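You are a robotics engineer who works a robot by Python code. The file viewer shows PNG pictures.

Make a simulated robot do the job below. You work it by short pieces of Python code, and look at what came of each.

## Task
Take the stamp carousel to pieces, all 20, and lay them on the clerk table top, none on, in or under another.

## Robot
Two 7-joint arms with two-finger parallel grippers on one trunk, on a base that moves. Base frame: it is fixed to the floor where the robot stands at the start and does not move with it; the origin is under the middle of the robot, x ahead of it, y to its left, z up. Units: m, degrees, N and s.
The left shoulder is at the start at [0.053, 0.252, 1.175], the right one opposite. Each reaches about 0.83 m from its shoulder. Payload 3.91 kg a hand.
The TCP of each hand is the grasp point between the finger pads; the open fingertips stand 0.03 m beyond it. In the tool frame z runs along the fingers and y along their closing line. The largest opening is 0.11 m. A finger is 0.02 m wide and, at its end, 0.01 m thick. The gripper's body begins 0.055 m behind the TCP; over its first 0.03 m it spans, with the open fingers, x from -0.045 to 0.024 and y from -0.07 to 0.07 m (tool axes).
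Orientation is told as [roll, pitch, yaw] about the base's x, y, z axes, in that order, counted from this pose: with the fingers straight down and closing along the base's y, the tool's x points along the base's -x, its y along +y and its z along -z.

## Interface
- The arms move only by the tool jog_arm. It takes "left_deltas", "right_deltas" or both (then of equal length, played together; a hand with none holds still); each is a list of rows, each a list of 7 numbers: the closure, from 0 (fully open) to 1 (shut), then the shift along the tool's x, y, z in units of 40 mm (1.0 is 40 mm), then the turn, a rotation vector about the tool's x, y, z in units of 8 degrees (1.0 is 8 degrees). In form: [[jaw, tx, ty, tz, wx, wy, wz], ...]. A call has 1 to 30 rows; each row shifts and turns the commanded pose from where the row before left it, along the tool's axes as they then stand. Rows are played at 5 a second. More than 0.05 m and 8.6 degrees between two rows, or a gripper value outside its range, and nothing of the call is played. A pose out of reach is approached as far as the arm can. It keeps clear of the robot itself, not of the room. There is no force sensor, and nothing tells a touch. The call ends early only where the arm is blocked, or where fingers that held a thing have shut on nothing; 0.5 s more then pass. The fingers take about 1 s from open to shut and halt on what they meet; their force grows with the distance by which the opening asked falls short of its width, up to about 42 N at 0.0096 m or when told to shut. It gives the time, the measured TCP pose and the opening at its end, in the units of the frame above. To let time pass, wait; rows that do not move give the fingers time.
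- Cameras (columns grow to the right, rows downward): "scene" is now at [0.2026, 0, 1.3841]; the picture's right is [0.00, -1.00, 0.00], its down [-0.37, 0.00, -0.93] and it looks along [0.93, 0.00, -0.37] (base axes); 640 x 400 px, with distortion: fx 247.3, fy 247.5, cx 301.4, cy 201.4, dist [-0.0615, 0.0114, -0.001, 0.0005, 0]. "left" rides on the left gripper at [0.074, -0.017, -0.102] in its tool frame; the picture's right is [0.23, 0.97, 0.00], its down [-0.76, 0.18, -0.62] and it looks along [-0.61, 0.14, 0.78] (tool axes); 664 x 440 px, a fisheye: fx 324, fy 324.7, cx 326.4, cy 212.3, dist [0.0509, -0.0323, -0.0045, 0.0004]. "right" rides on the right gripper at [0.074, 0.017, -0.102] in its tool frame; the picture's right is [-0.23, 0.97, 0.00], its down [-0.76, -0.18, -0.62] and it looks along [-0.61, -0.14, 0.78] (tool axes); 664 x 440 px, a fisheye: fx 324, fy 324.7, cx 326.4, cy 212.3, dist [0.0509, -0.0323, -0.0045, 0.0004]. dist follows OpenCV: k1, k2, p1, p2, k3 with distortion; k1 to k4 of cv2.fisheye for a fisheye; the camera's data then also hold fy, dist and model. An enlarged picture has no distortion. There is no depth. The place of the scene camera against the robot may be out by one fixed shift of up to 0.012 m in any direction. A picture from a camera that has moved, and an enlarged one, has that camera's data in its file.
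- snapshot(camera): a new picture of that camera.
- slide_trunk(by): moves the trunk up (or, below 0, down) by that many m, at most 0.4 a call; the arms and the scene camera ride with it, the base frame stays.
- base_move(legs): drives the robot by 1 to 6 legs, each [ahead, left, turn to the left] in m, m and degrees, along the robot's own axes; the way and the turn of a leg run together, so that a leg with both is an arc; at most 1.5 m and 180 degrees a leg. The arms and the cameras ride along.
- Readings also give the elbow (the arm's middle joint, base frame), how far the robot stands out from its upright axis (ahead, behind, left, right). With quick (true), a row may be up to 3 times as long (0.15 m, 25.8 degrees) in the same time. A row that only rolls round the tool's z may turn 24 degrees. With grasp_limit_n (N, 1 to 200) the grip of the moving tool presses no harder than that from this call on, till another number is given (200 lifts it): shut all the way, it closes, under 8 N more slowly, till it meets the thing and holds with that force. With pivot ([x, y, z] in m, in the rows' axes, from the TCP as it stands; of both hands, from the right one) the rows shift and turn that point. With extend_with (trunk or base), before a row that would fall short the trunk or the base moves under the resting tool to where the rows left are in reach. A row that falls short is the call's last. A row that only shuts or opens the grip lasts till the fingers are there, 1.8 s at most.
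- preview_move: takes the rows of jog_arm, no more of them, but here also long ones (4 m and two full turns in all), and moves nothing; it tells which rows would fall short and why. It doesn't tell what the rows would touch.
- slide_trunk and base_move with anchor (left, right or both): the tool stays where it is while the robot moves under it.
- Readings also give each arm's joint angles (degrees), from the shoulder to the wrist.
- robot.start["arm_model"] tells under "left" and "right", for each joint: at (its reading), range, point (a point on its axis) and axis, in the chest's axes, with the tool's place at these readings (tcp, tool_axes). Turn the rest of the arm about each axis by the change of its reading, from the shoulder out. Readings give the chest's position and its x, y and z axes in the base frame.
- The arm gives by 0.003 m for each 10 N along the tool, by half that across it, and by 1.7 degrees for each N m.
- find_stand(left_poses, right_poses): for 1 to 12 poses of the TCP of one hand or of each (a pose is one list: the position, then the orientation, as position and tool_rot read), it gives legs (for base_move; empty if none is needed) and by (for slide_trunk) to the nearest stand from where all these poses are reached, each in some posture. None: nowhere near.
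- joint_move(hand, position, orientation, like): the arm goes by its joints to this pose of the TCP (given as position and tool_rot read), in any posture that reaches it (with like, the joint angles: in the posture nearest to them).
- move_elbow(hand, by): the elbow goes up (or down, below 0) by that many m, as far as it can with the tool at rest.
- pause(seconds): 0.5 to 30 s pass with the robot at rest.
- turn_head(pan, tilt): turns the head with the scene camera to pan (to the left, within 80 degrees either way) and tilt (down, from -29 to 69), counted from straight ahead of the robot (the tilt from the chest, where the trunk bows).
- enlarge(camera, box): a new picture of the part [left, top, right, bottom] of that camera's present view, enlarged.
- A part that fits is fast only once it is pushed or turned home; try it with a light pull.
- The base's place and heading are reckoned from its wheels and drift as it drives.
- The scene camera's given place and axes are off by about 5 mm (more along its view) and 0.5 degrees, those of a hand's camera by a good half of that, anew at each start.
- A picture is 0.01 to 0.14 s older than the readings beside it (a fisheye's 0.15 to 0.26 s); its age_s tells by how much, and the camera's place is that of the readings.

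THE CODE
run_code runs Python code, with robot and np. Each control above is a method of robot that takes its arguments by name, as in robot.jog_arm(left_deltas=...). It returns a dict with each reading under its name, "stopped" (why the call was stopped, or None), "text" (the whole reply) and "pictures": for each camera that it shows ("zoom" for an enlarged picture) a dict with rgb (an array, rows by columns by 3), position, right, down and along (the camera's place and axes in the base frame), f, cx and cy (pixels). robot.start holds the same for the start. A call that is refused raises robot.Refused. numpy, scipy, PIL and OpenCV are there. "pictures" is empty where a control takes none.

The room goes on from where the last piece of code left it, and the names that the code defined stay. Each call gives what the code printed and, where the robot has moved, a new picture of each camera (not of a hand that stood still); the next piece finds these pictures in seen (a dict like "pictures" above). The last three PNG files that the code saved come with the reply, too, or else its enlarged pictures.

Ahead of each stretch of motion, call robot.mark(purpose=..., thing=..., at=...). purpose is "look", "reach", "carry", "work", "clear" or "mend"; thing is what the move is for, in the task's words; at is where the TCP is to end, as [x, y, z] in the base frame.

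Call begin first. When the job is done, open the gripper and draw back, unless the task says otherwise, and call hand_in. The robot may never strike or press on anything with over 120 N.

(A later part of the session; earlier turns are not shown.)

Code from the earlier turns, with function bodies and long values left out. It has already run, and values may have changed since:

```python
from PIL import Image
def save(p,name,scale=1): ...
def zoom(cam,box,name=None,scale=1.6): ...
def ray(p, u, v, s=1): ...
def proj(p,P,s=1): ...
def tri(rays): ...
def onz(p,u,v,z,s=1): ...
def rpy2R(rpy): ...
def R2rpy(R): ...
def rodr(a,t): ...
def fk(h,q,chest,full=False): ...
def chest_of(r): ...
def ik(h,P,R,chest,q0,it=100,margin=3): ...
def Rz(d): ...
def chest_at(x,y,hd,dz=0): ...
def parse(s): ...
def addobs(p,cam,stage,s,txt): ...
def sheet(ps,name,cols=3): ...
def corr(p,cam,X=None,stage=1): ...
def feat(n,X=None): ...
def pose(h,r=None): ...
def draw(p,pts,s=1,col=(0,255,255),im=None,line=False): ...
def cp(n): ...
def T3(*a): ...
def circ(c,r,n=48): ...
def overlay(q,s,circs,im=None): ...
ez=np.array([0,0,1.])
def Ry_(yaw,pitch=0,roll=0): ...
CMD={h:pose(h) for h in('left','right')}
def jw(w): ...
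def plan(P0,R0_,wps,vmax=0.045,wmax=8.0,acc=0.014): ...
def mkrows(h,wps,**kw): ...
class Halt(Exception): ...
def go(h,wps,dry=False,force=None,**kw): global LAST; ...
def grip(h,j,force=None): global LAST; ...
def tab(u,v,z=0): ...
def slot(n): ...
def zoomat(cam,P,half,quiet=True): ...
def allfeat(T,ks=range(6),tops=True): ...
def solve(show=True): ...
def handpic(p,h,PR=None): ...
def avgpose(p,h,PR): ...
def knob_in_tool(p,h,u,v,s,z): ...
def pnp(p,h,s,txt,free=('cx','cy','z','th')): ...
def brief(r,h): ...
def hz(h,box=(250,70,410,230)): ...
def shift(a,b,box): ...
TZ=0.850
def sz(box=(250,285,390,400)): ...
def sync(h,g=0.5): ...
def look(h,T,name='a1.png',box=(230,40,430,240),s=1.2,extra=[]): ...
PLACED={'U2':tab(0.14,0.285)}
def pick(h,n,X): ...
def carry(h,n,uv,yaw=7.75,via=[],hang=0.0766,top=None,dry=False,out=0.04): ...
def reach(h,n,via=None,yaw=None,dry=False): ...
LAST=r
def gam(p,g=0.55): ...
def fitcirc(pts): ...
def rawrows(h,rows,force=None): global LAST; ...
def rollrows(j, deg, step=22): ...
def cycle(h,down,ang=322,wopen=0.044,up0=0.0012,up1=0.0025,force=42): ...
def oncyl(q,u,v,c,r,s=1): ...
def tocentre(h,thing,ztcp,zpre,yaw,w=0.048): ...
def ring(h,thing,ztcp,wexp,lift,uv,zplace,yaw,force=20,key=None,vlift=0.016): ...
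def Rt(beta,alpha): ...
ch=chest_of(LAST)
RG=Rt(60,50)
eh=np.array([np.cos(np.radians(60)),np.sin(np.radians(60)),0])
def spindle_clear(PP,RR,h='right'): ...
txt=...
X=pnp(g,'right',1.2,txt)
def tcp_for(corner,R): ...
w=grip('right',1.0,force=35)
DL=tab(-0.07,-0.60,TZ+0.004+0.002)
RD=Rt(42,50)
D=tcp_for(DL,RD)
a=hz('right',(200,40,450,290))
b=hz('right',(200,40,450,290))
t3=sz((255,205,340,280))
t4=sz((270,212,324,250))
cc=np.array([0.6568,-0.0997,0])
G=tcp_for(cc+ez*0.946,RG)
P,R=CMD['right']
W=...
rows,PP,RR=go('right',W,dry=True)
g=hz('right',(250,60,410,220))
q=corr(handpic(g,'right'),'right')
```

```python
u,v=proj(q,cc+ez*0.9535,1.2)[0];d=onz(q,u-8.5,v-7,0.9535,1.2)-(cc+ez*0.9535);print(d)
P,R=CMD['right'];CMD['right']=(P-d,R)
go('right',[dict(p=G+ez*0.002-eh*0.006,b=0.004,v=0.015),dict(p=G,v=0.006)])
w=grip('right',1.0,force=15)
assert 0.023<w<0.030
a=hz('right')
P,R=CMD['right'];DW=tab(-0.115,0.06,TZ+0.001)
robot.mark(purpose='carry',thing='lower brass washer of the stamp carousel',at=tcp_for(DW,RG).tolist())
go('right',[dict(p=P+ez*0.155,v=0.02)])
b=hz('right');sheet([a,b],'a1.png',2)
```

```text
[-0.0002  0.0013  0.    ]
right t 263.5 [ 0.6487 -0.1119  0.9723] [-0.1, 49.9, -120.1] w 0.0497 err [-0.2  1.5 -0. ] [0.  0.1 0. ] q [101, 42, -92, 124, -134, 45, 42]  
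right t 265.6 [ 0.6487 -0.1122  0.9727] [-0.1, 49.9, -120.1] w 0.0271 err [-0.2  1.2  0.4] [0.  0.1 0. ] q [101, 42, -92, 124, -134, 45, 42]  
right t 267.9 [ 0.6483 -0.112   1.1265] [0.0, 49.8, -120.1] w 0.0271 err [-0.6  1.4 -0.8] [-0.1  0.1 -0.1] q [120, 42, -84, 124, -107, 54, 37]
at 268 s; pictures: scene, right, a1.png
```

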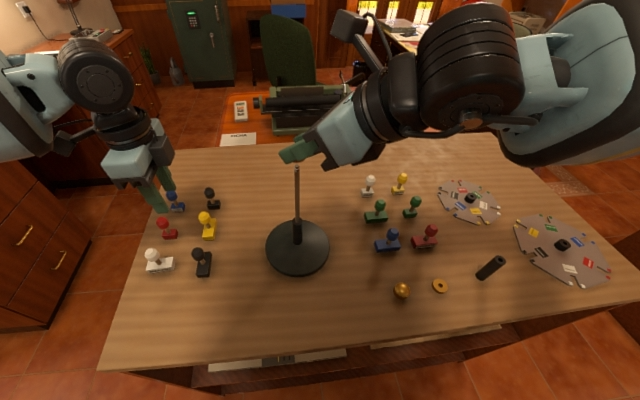

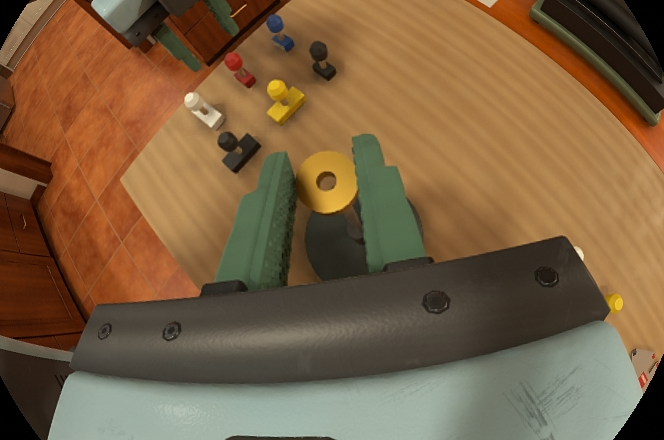

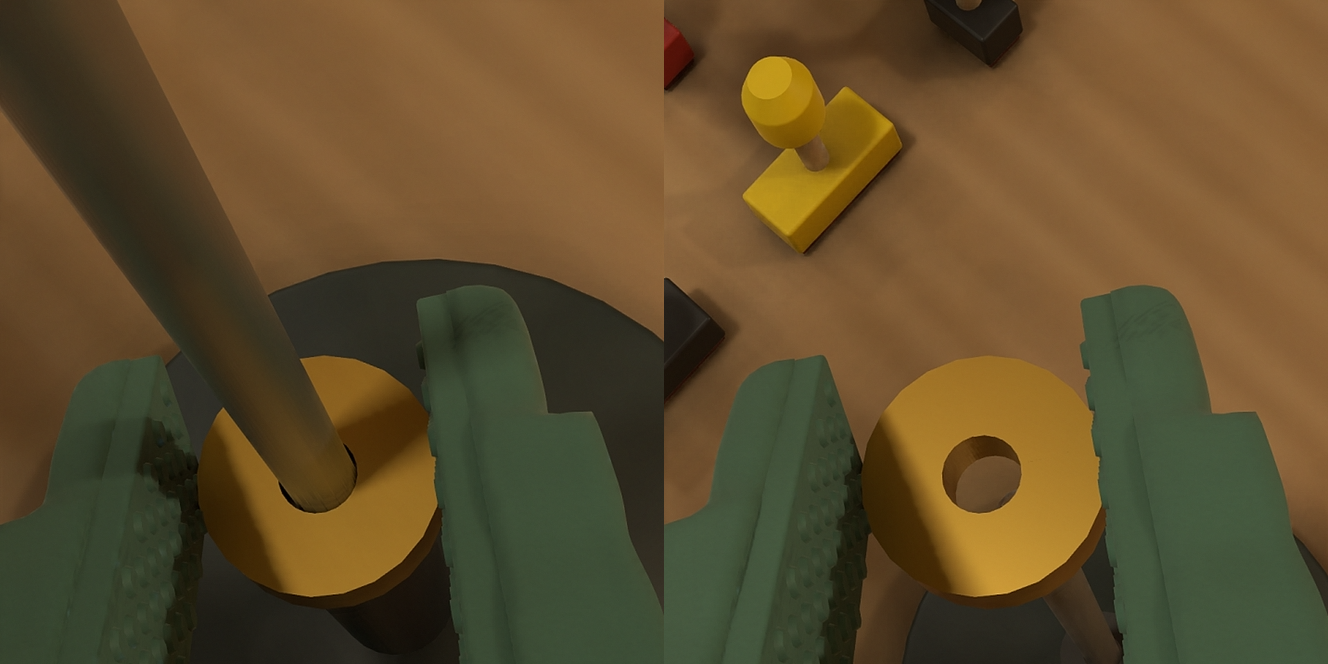

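```python
def segd(a,b,p):
    t=np.clip((p-a)@(b-a)/((b-a)@(b-a)),0,1);return np.linalg.norm(a+t*(b-a)-p)
def armclear(PP,RR,h='right'):
    q=LAST[h+'_joint angles'];best=(9,)
    for i,(p_,r_) in enumerate(zip(PP,RR)):
        q,e=ik(h,p_,r_,ch,q);pts=fk(h,q,ch,True)[2]
        for k,D in PLACED.items():
            top=np.r_[D[:2],TZ+(0.025 if ('tier' in k or 'washer' in k or k=='finial') else 0.07)]
            L=r_.T@(top-p_)
            db=np.linalg.norm(np.maximum(0,np.maximum(np.array([-0.047,-0.08,-0.2])-L,L-np.array([0.047,0.08,-0.055]))))
            best=min(best,(round(min(db,segd(pts[3],pts[5],top)-0.07)-0.012,3),k,i))
    return best,q.round(0)
P,R=CMD['right'];D=tcp_for(DW,RG)
W=[dict(p=np.r_[D[:2],P[2]-0.005],R=RG,b=0.08),dict(p=D+ez*0.016,b=0.003),dict(p=D,v=0.007)]
rows,PP,RR=go('right',W,dry=True);ac=armclear(PP,RR);print(ac,spindle_clear(PP,RR))
assert ac[0][0]>0.03
go('right',W)
robot.mark(purpose='clear',thing='lower brass washer of the stamp carousel',at=(D+ez*0.04).tolist())
grip('right',jw(0.048));sync('right',0.4);PLACED['lower washer']=DW
b=hz('right')
G=tcp_for(cc+ez*0.921,RG);P,R=CMD['right']
W=[dict(p=P+ez*0.05,R=R,b=0.03),dict(p=G-eh*0.075+ez*0.018,R=RG,b=0.035),dict(p=G-eh*0.03+ez*0.012,v=0.02)]
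rows,PP,RR=go('right',W,dry=True);ac=armclear(list(PP)+[G],list(RR)+[RG]);print(ac,spindle_clear(list(PP)+[G],list(RR)+[RG]))
save(b,'a1.png')
```

```text
13 rows every row is in reach
((np.float64(0.039), 'upper sleeve of the stamp carousel', 8), array([  41.,   25.,  -57.,  132., -161.,   69.,   17.])) (np.float64(0.0779), 6)
right t 271.1 [ 0.5246 -0.0699  0.8764] [0.1, 50.0, -119.9] w 0.0271 err [ 0.3 -0.3 -0.9] [-0.  -0.1  0. ] q [49, 28, -66, 132, -164, 67, 27]  
right t 271.7 [ 0.5246 -0.0707  0.8771] [0.1, 50.1, -119.9] w 0.0479 err [ 0.3 -1.1 -0.2] [ 0.1 -0.1  0. ] q [49, 28, -66, 132, -164, 67, 27]  
9 rows every row is in reach
((np.float64(0.04), 'upper sleeve of the stamp carousel', 9), array([  64.,   34.,  -54.,  122., -136.,   63.,   16.])) (np.float64(0.0184), 9)
at 272 s; pictures: scene, right, a1.png
```

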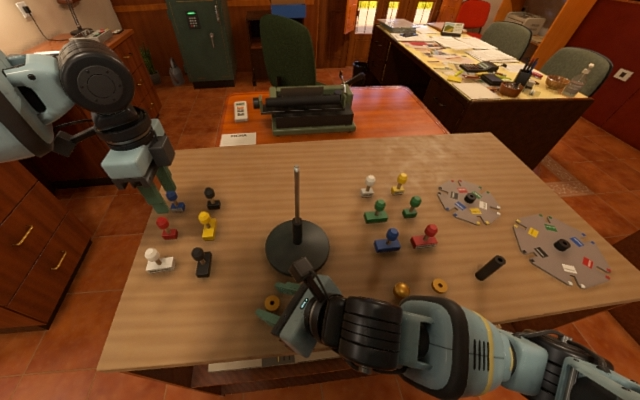

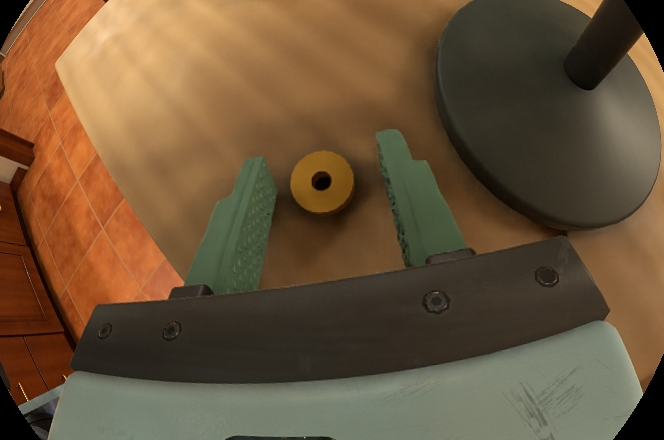

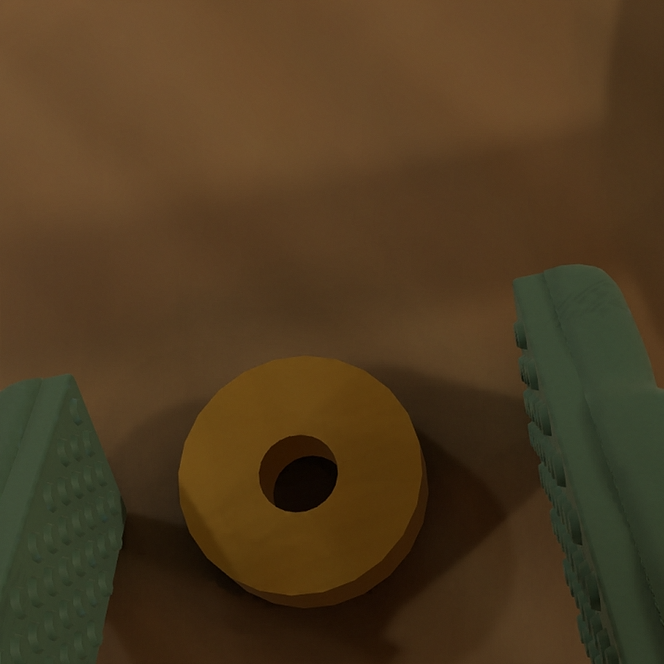

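```python
print(LAST['right_elbow'],PLACED['upper sleeve of the stamp carousel'],LAST['chest position'])
for beta,al in ((60,50),(75,50),(75,47),(90,48)):
    R2=Rt(beta,al);e2=np.array([np.cos(np.radians(beta)),np.sin(np.radians(beta)),0])
    G=tcp_for(cc+ez*0.924,R2);P,R=CMD['right']
    W=[dict(p=P+ez*0.06,R=R,b=0.03),dict(p=G-e2*0.075+ez*0.025,R=R2,b=0.035),dict(p=G-e2*0.03+ez*0.012,v=0.02,b=0.01),dict(p=G)]
    rows,PP,RR=mkrows('right',W);ac=armclear(PP,RR);print(beta,al,ac,fk('right',ac[1],ch,True)[2][3],spindle_clear(PP,RR))
```

```text
[0.4181, -0.4904, 0.904] [ 0.5951 -0.4814  0.9265] [0.211, -0.1227, 1.1826]
60 50 ((np.float64(0.04), 'upper sleeve of the stamp carousel', 10), array([  64.,   34.,  -54.,  123., -135.,   64.,   16.])) [ 0.478  -0.5128  0.9703] (np.float64(0.0183), 10)
75 50 ((np.float64(0.041), 'upper sleeve of the stamp carousel', 10), array([  70.,   38.,  -57.,  116., -115.,   57.,   -5.])) [ 0.491  -0.5306  0.9998] (np.float64(0.0183), 10)
75 47 ((np.float64(0.04), 'upper sleeve of the stamp carousel', 10), array([  71.,   36.,  -57.,  116., -115.,   61.,   -4.])) [ 0.4976 -0.52    0.9994] (np.float64(0.0107), 10)
90 48 ((np.float64(0.039), 'upper sleeve of the stamp carousel', 11), array([ 74.,  36., -58., 107., -97.,  61., -27.])) [ 0.5063 -0.5188  1.0109] (np.float64(0.0132), 11)
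at 272 s; pictures: none, as the robot has not moved
```

```python
R2=Rt(80,50);e2=np.array([np.cos(np.radians(80)),np.sin(np.radians(80)),0])
G=tcp_for(cc+ez*0.924,R2);P,R=CMD['right']
robot.mark(purpose='reach',thing='lower sleeve of the stamp carousel',at=G.tolist())
W=[dict(p=P+ez*0.07,R=R,b=0.035),dict(p=G-e2*0.085+ez*0.04-np.array([0.02,0,0]),b=0.035),dict(p=G-e2*0.04+ez*0.03,R=R2,v=0.02)]
rows,PP,RR=go('right',W,dry=True);ac=armclear(PP,RR);print(ac,spindle_clear(PP,RR))
# finger clearance to the column on the way
fc=min(np.linalg.norm((p_+r_@np.array([x,y,z])-cc)[:2]) for p_,r_ in zip(PP,RR) for x in(-.01,.01) for y in(-.04,-.024,.024,.04) for z in(0.03,0));print('finger',fc)
assert ac[0][0]>0.035 and fc>0.02
go('right',W);print(LAST['right_elbow'])
if LAST['right_elbow'][2]<1.07:
    LAST=robot.move_elbow(hand='right',by=float(1.13-LAST['right_elbow'][2]));brief(LAST,'right');print(LAST['right_elbow'])
sync('right',0.6)
g=hz('right',(250,60,410,220));q=corr(handpic(g,'right'),'right')
Image.fromarray(overlay(gam(q,0.7),1.2,[(cc+ez*0.9455,0.01),(cc+ez*0.8755,0.01)])).save('a1.png')
```

```text
10 rows every row is in reach
((np.float64(0.057), 'L5', 5), array([  71.,   44.,  -52.,  118., -102.,   59.,  -14.])) (np.float64(0.0614), 9)
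finger 0.03566243980251081
right t 274.1 [ 0.6456 -0.1528  0.9805] [-0.3, 49.9, -100.2] w 0.0482 err [-1.5  1.8  0.2] [-0.1  0.2  0. ] q [68, 42, -49, 119, -103, 62, -14]  
[0.4823, -0.5545, 1.0041]
right t 275.7 [ 0.6438 -0.1537  0.9805] [-0.4, 49.9, -100.3] w 0.0482 err [-3.3  0.9  0.2] [-0.1  0.3  0. ] q [102, 51, -91, 119, -93, 36, -9]  
[0.5122, -0.5836, 1.1356]
at 276 s; pictures: scene, right, a1.png
```

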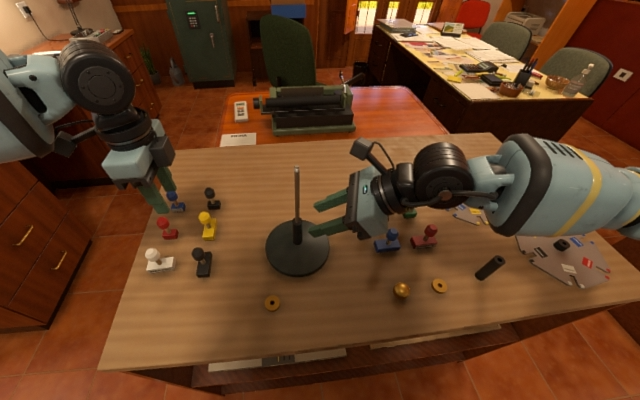

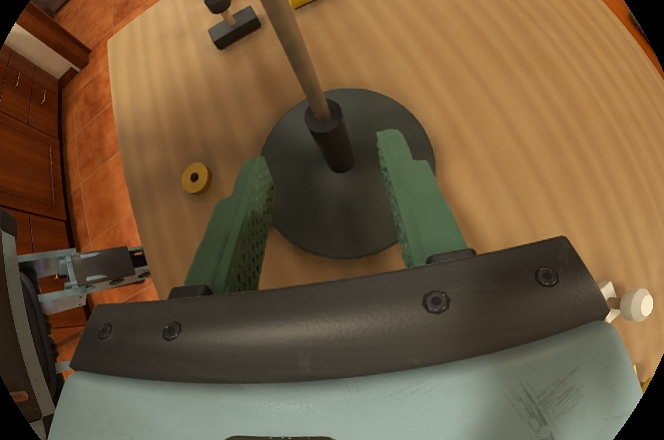

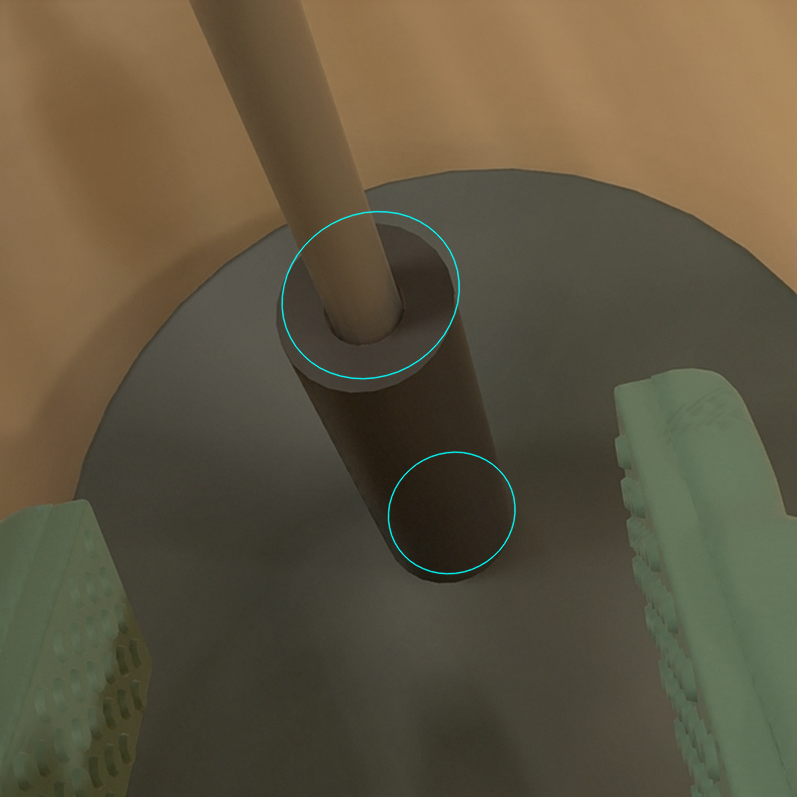

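```python
u,v=proj(q,cc+ez*0.9455,1.2)[0];d=onz(q,u-4.5,v+12,0.9455,1.2)-(cc+ez*0.9455);print(d)
P,R=CMD['right'];CMD['right']=(P-d,R)
go('right',[dict(p=G+ez*0.004-e2*0.008,R=R2,b=0.004,v=0.018),dict(p=G,v=0.007)])
w=grip('right',1.0,force=20)
assert 0.016<w<0.022
a=hz('right')
P,R=CMD['right'];DS=tab(-0.12,-0.06,TZ+0.924-0.8755)
robot.mark(purpose='carry',thing='lower sleeve of the stamp carousel',at=tcp_for(DS,R2).tolist())
go('right',[dict(p=P+ez*0.008,v=0.005)])
rise=pose('right')[0][2]-P[2];print(rise)
assert rise>0.004
go('right',[dict(p=P+ez*0.226,v=0.024)])
b=hz('right');sheet([gam(a,0.7),gam(b,0.7)],'a1.png',2)
```

```text
[-0.0009 -0.0012  0.    ]
right t 277.0 [ 0.656  -0.1152  0.9491] [0.5, 50.0, -99.7] w 0.0482 err [ 1.9  0.  -1.2] [-0.1 -0.3 -0.1] q [99, 44, -92, 113, -100, 34, -5]  
right t 279.2 [ 0.6545 -0.1141  0.9501] [0.2, 50.0, -100.1] w 0.0181 err [ 0.4  1.1 -0.2] [-0.  -0.1 -0.3] q [99, 43, -92, 113, -100, 34, -4]  
right t 280.2 [ 0.6544 -0.1155  0.957 ] [0.1, 50.0, -100.2] w 0.0181 err [ 0.3 -0.3 -1.3] [-0.  -0.1 -0.3] q [101, 44, -93, 114, -100, 34, -4]  
0.006698714887900525
right t 282.8 [ 0.6547 -0.114   1.1754] [0.0, 50.0, -100.2] w 0.0181 err [ 0.6  1.2 -0.9] [-0.  -0.  -0.2] q [121, 42, -78, 112, -76, 54, -2]
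at 283 s; pictures: scene, right, a1.png
```

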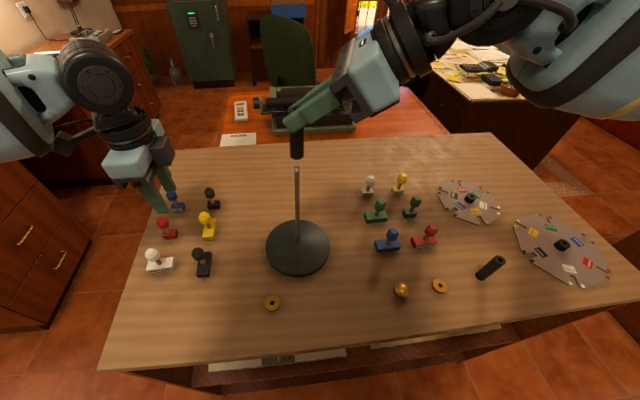

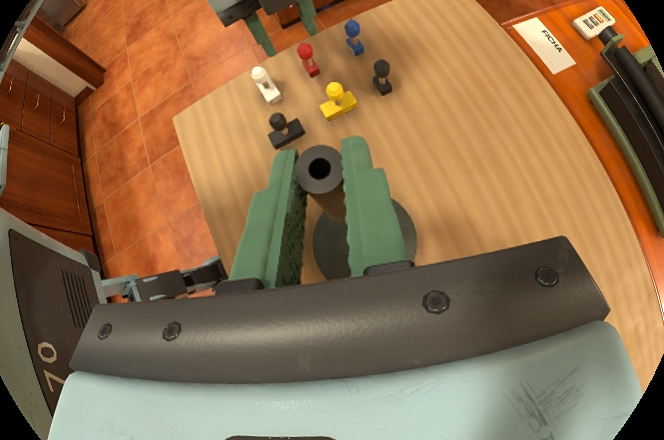

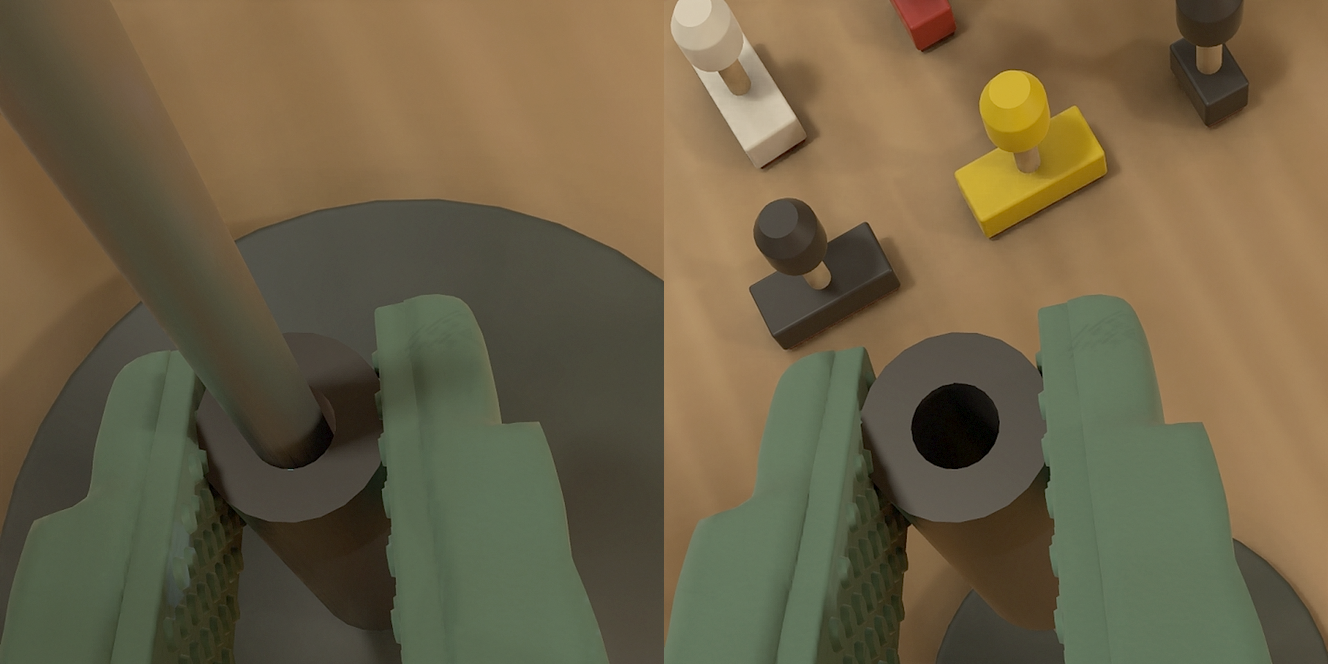

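```python
P,R=CMD['right'];D=tcp_for(DS,R2)
W=[dict(p=np.r_[D[:2],P[2]-0.003],R=R2,b=0.07),dict(p=D+ez*0.016,b=0.003),dict(p=D-ez*0.0005,v=0.006)]
rows,PP,RR=go('right',W,dry=True);ac=armclear(PP,RR);print(ac,spindle_clear(PP,RR))
assert ac[0][0]>0.02
go('right',W);print(LAST['right_elbow'])
robot.mark(purpose='clear',thing='lower sleeve of the stamp carousel',at=(D-e2*0.10+ez*0.14).tolist())
grip('right',jw(0.06));sync('right',0.4);PLACED['lower sleeve']=DS
save(gam(hz('right'),0.7),'a1.png')
```

```text
14 rows every row is in reach
((np.float64(0.045), 'L5', 13), array([  98.,   62., -103.,  137., -122.,   28.,   10.])) (np.float64(0.1269), 0)
right t 285.9 [ 0.5412 -0.1908  0.9247] [0.2, 50.0, -100.1] w 0.0181 err [0.6 0.3 0.4] [-0.  -0.1 -0.3] q [92, 62, -96, 137, -121, 31, 8]  
[0.4596, -0.6294, 1.108]
right t 286.7 [ 0.5423 -0.1912  0.9222] [0.1, 50.0, -100.2] w 0.0607 err [ 1.7 -0.1 -2.1] [-0.  -0.1 -0.3] q [92, 62, -96, 137, -122, 31, 8]
at 287 s; pictures: scene, right, a1.png
```

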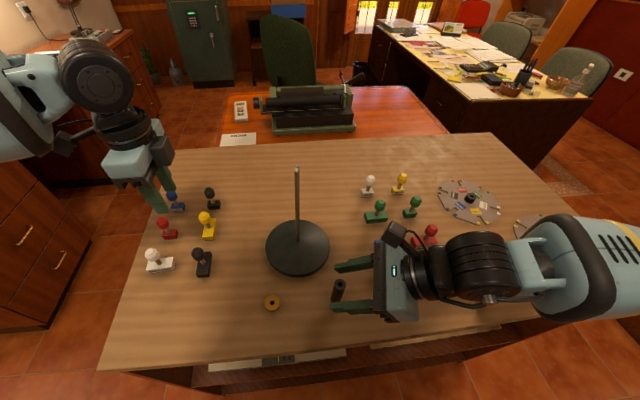

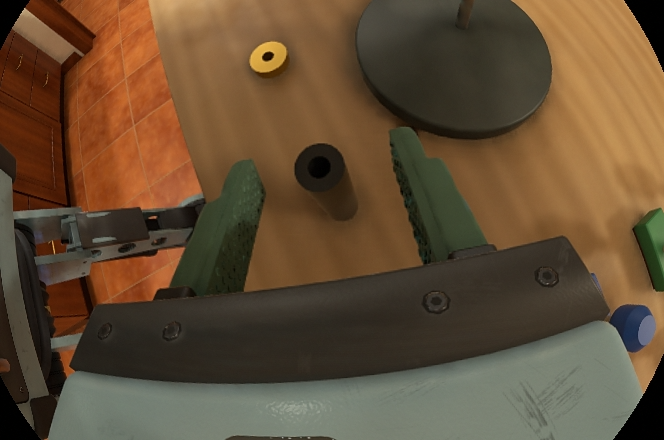

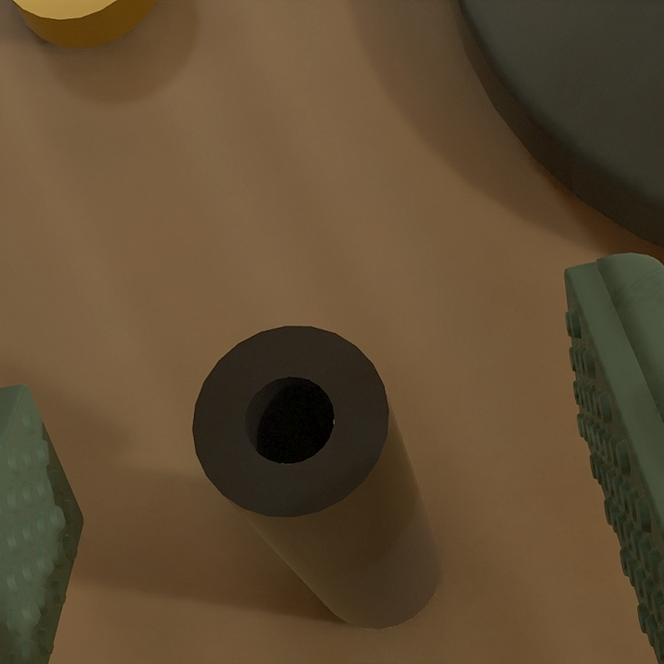

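```python
P,R=CMD['right'];E=P-e2*0.07+ez*0.24
robot.mark(purpose='clear',thing='pieces of the stamp carousel',at=E.tolist())
W=[dict(p=P+ez*0.05-e2*0.01,b=0.02),dict(p=E,j=0.0)]
rows,PP,RR=go('right',W,dry=True);ac=armclear(PP,RR);print(ac,spindle_clear(PP,RR))
go('right',W)
E=CMD['left'][0]+ez*0.08
robot.mark(purpose='clear',thing='pieces of the stamp carousel',at=E.tolist())
go('left',[dict(p=E,j=0.0)])
save(gam(sz((120,155,370,325)),0.75),'a1.png',1.6);save(gam(sz((345,155,630,325)),0.75),'a2.png',1.6);save(gam(sz((275,222,320,258)),0.6),'a3.png',1)
```

```text
9 rows right hand would fall short: row 5 (row 5: joint 4 at its end (1 is at the shoulder); short by 0.033 m and 0.0 degrees; another posture of the arm reaches the last pose; with extend_with the robot looks for a place from which the rows are in reach)
((np.float64(0.045), 'L5', 0), array([ 158.,   77., -113.,  141.,  -56.,   47.,  -14.])) (np.float64(0.1308), 0)
Traceback (most recent call last):
  File "code77", line 6, in <module>
    go('right',W)
    ~~^^^^^^^^^^^
  File "code18", line 60, in go
    if 'every row is in reach' not in t: raise Halt(t)
                                         ^^^^^^^^^^^^^
Halt: right hand would fall short: row 5 (row 5: joint 4 at its end (1 is at the shoulder); short by 0.033 m and 0.0 degrees; another posture of the arm reaches the last pose; with extend_with the robot looks for a place from which the rows are in reach)
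at 287 s; pictures: scene
```

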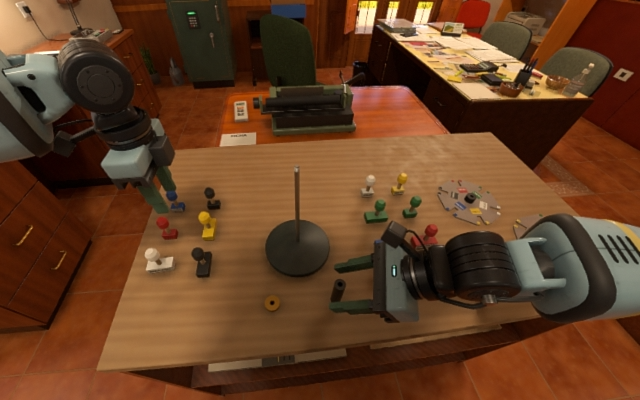

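```python
P,R=CMD['right'];E=P+np.array([0.07,-0.12,0.23])
robot.mark(purpose='clear',thing='pieces of the stamp carousel',at=E.tolist())
W=[dict(p=P+ez*0.05-e2*0.005,b=0.018),dict(p=E,j=0.0)]
rows,PP,RR=go('right',W,dry=True);ac=armclear(PP,RR);sc=spindle_clear(PP,RR);print(ac,sc)
assert ac[0][0]>0.03 and sc[0]>0.05
go('right',W)
E=CMD['left'][0]+ez*0.08
robot.mark(purpose='clear',thing='pieces of the stamp carousel',at=E.tolist())
go('left',[dict(p=E,j=0.0)])
save(gam(sz((120,155,370,325)),0.75),'a1.png',1.6);save(gam(sz((345,155,630,325)),0.75),'a2.png',1.6);save(gam(sz((275,222,320,258)),0.6),'a3.png',1)
```

```text
10 rows every row is in reach
((np.float64(0.045), 'L5', 0), array([120.,  78., -79., 124., -55.,  59., -29.])) (np.float64(0.1302), 0)
right t 289.1 [ 0.6103 -0.3116  1.1546] [0.2, 50.0, -99.9] w 0.1103 err [-1.  -0.5  1.1] [-0.  -0.1  0.1] q [118, 78, -76, 124, -56, 60, -29]  
left t 290.5 [0.6628 0.138  1.0992] [0.0, -0.3, -82.5] w 0.11 err [ 0.7 -0.3 -0.8] [-0.2 -0.  -0.1] q [129, 40, -93, 95, 103, -96, -33]
at 291 s; pictures: scene, right, left, a1.png, a2.png, a3.png
```

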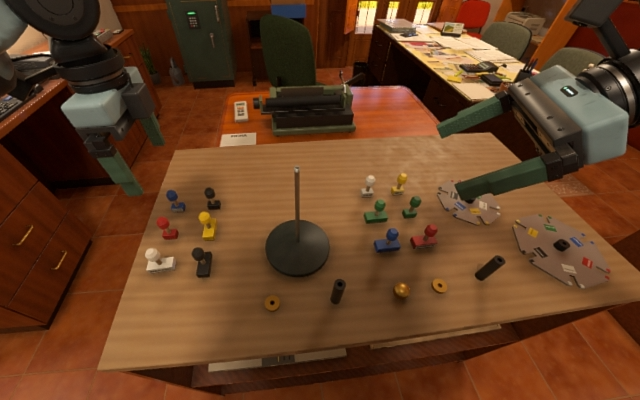

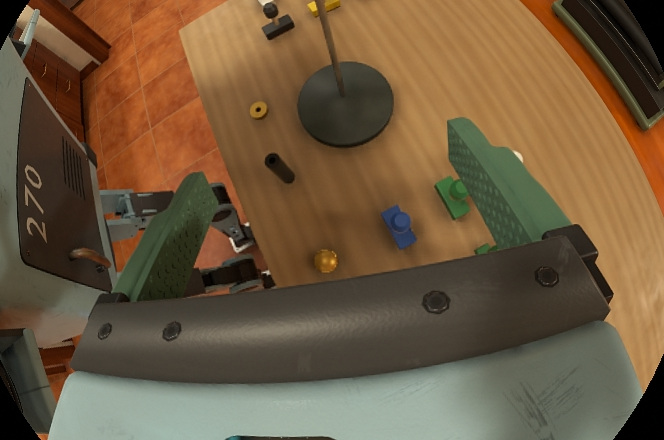

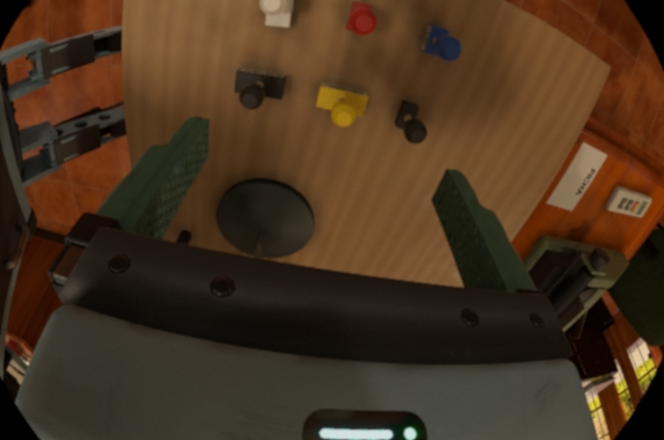

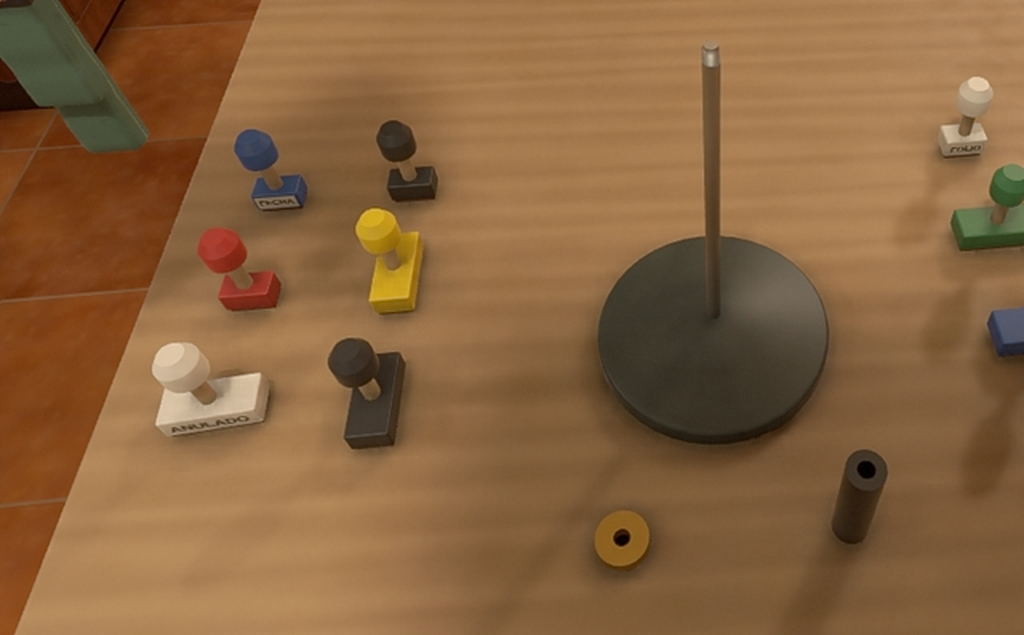

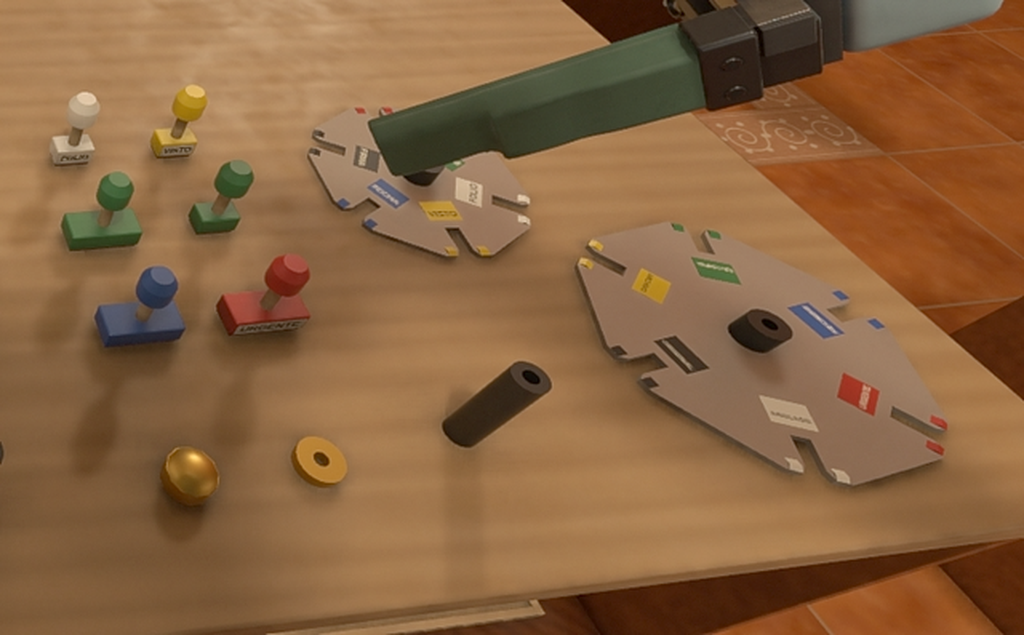

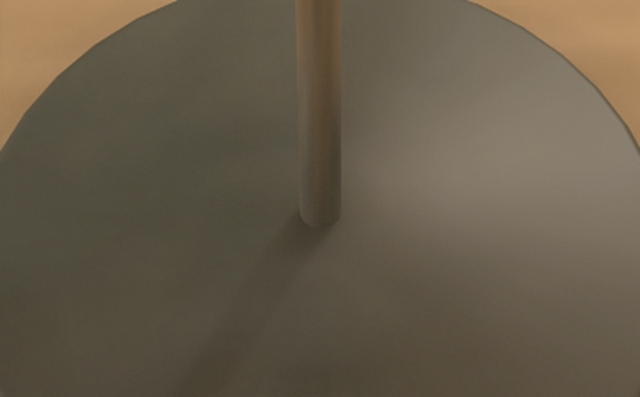

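Request:
hand_in()

```text
Handed in.
```

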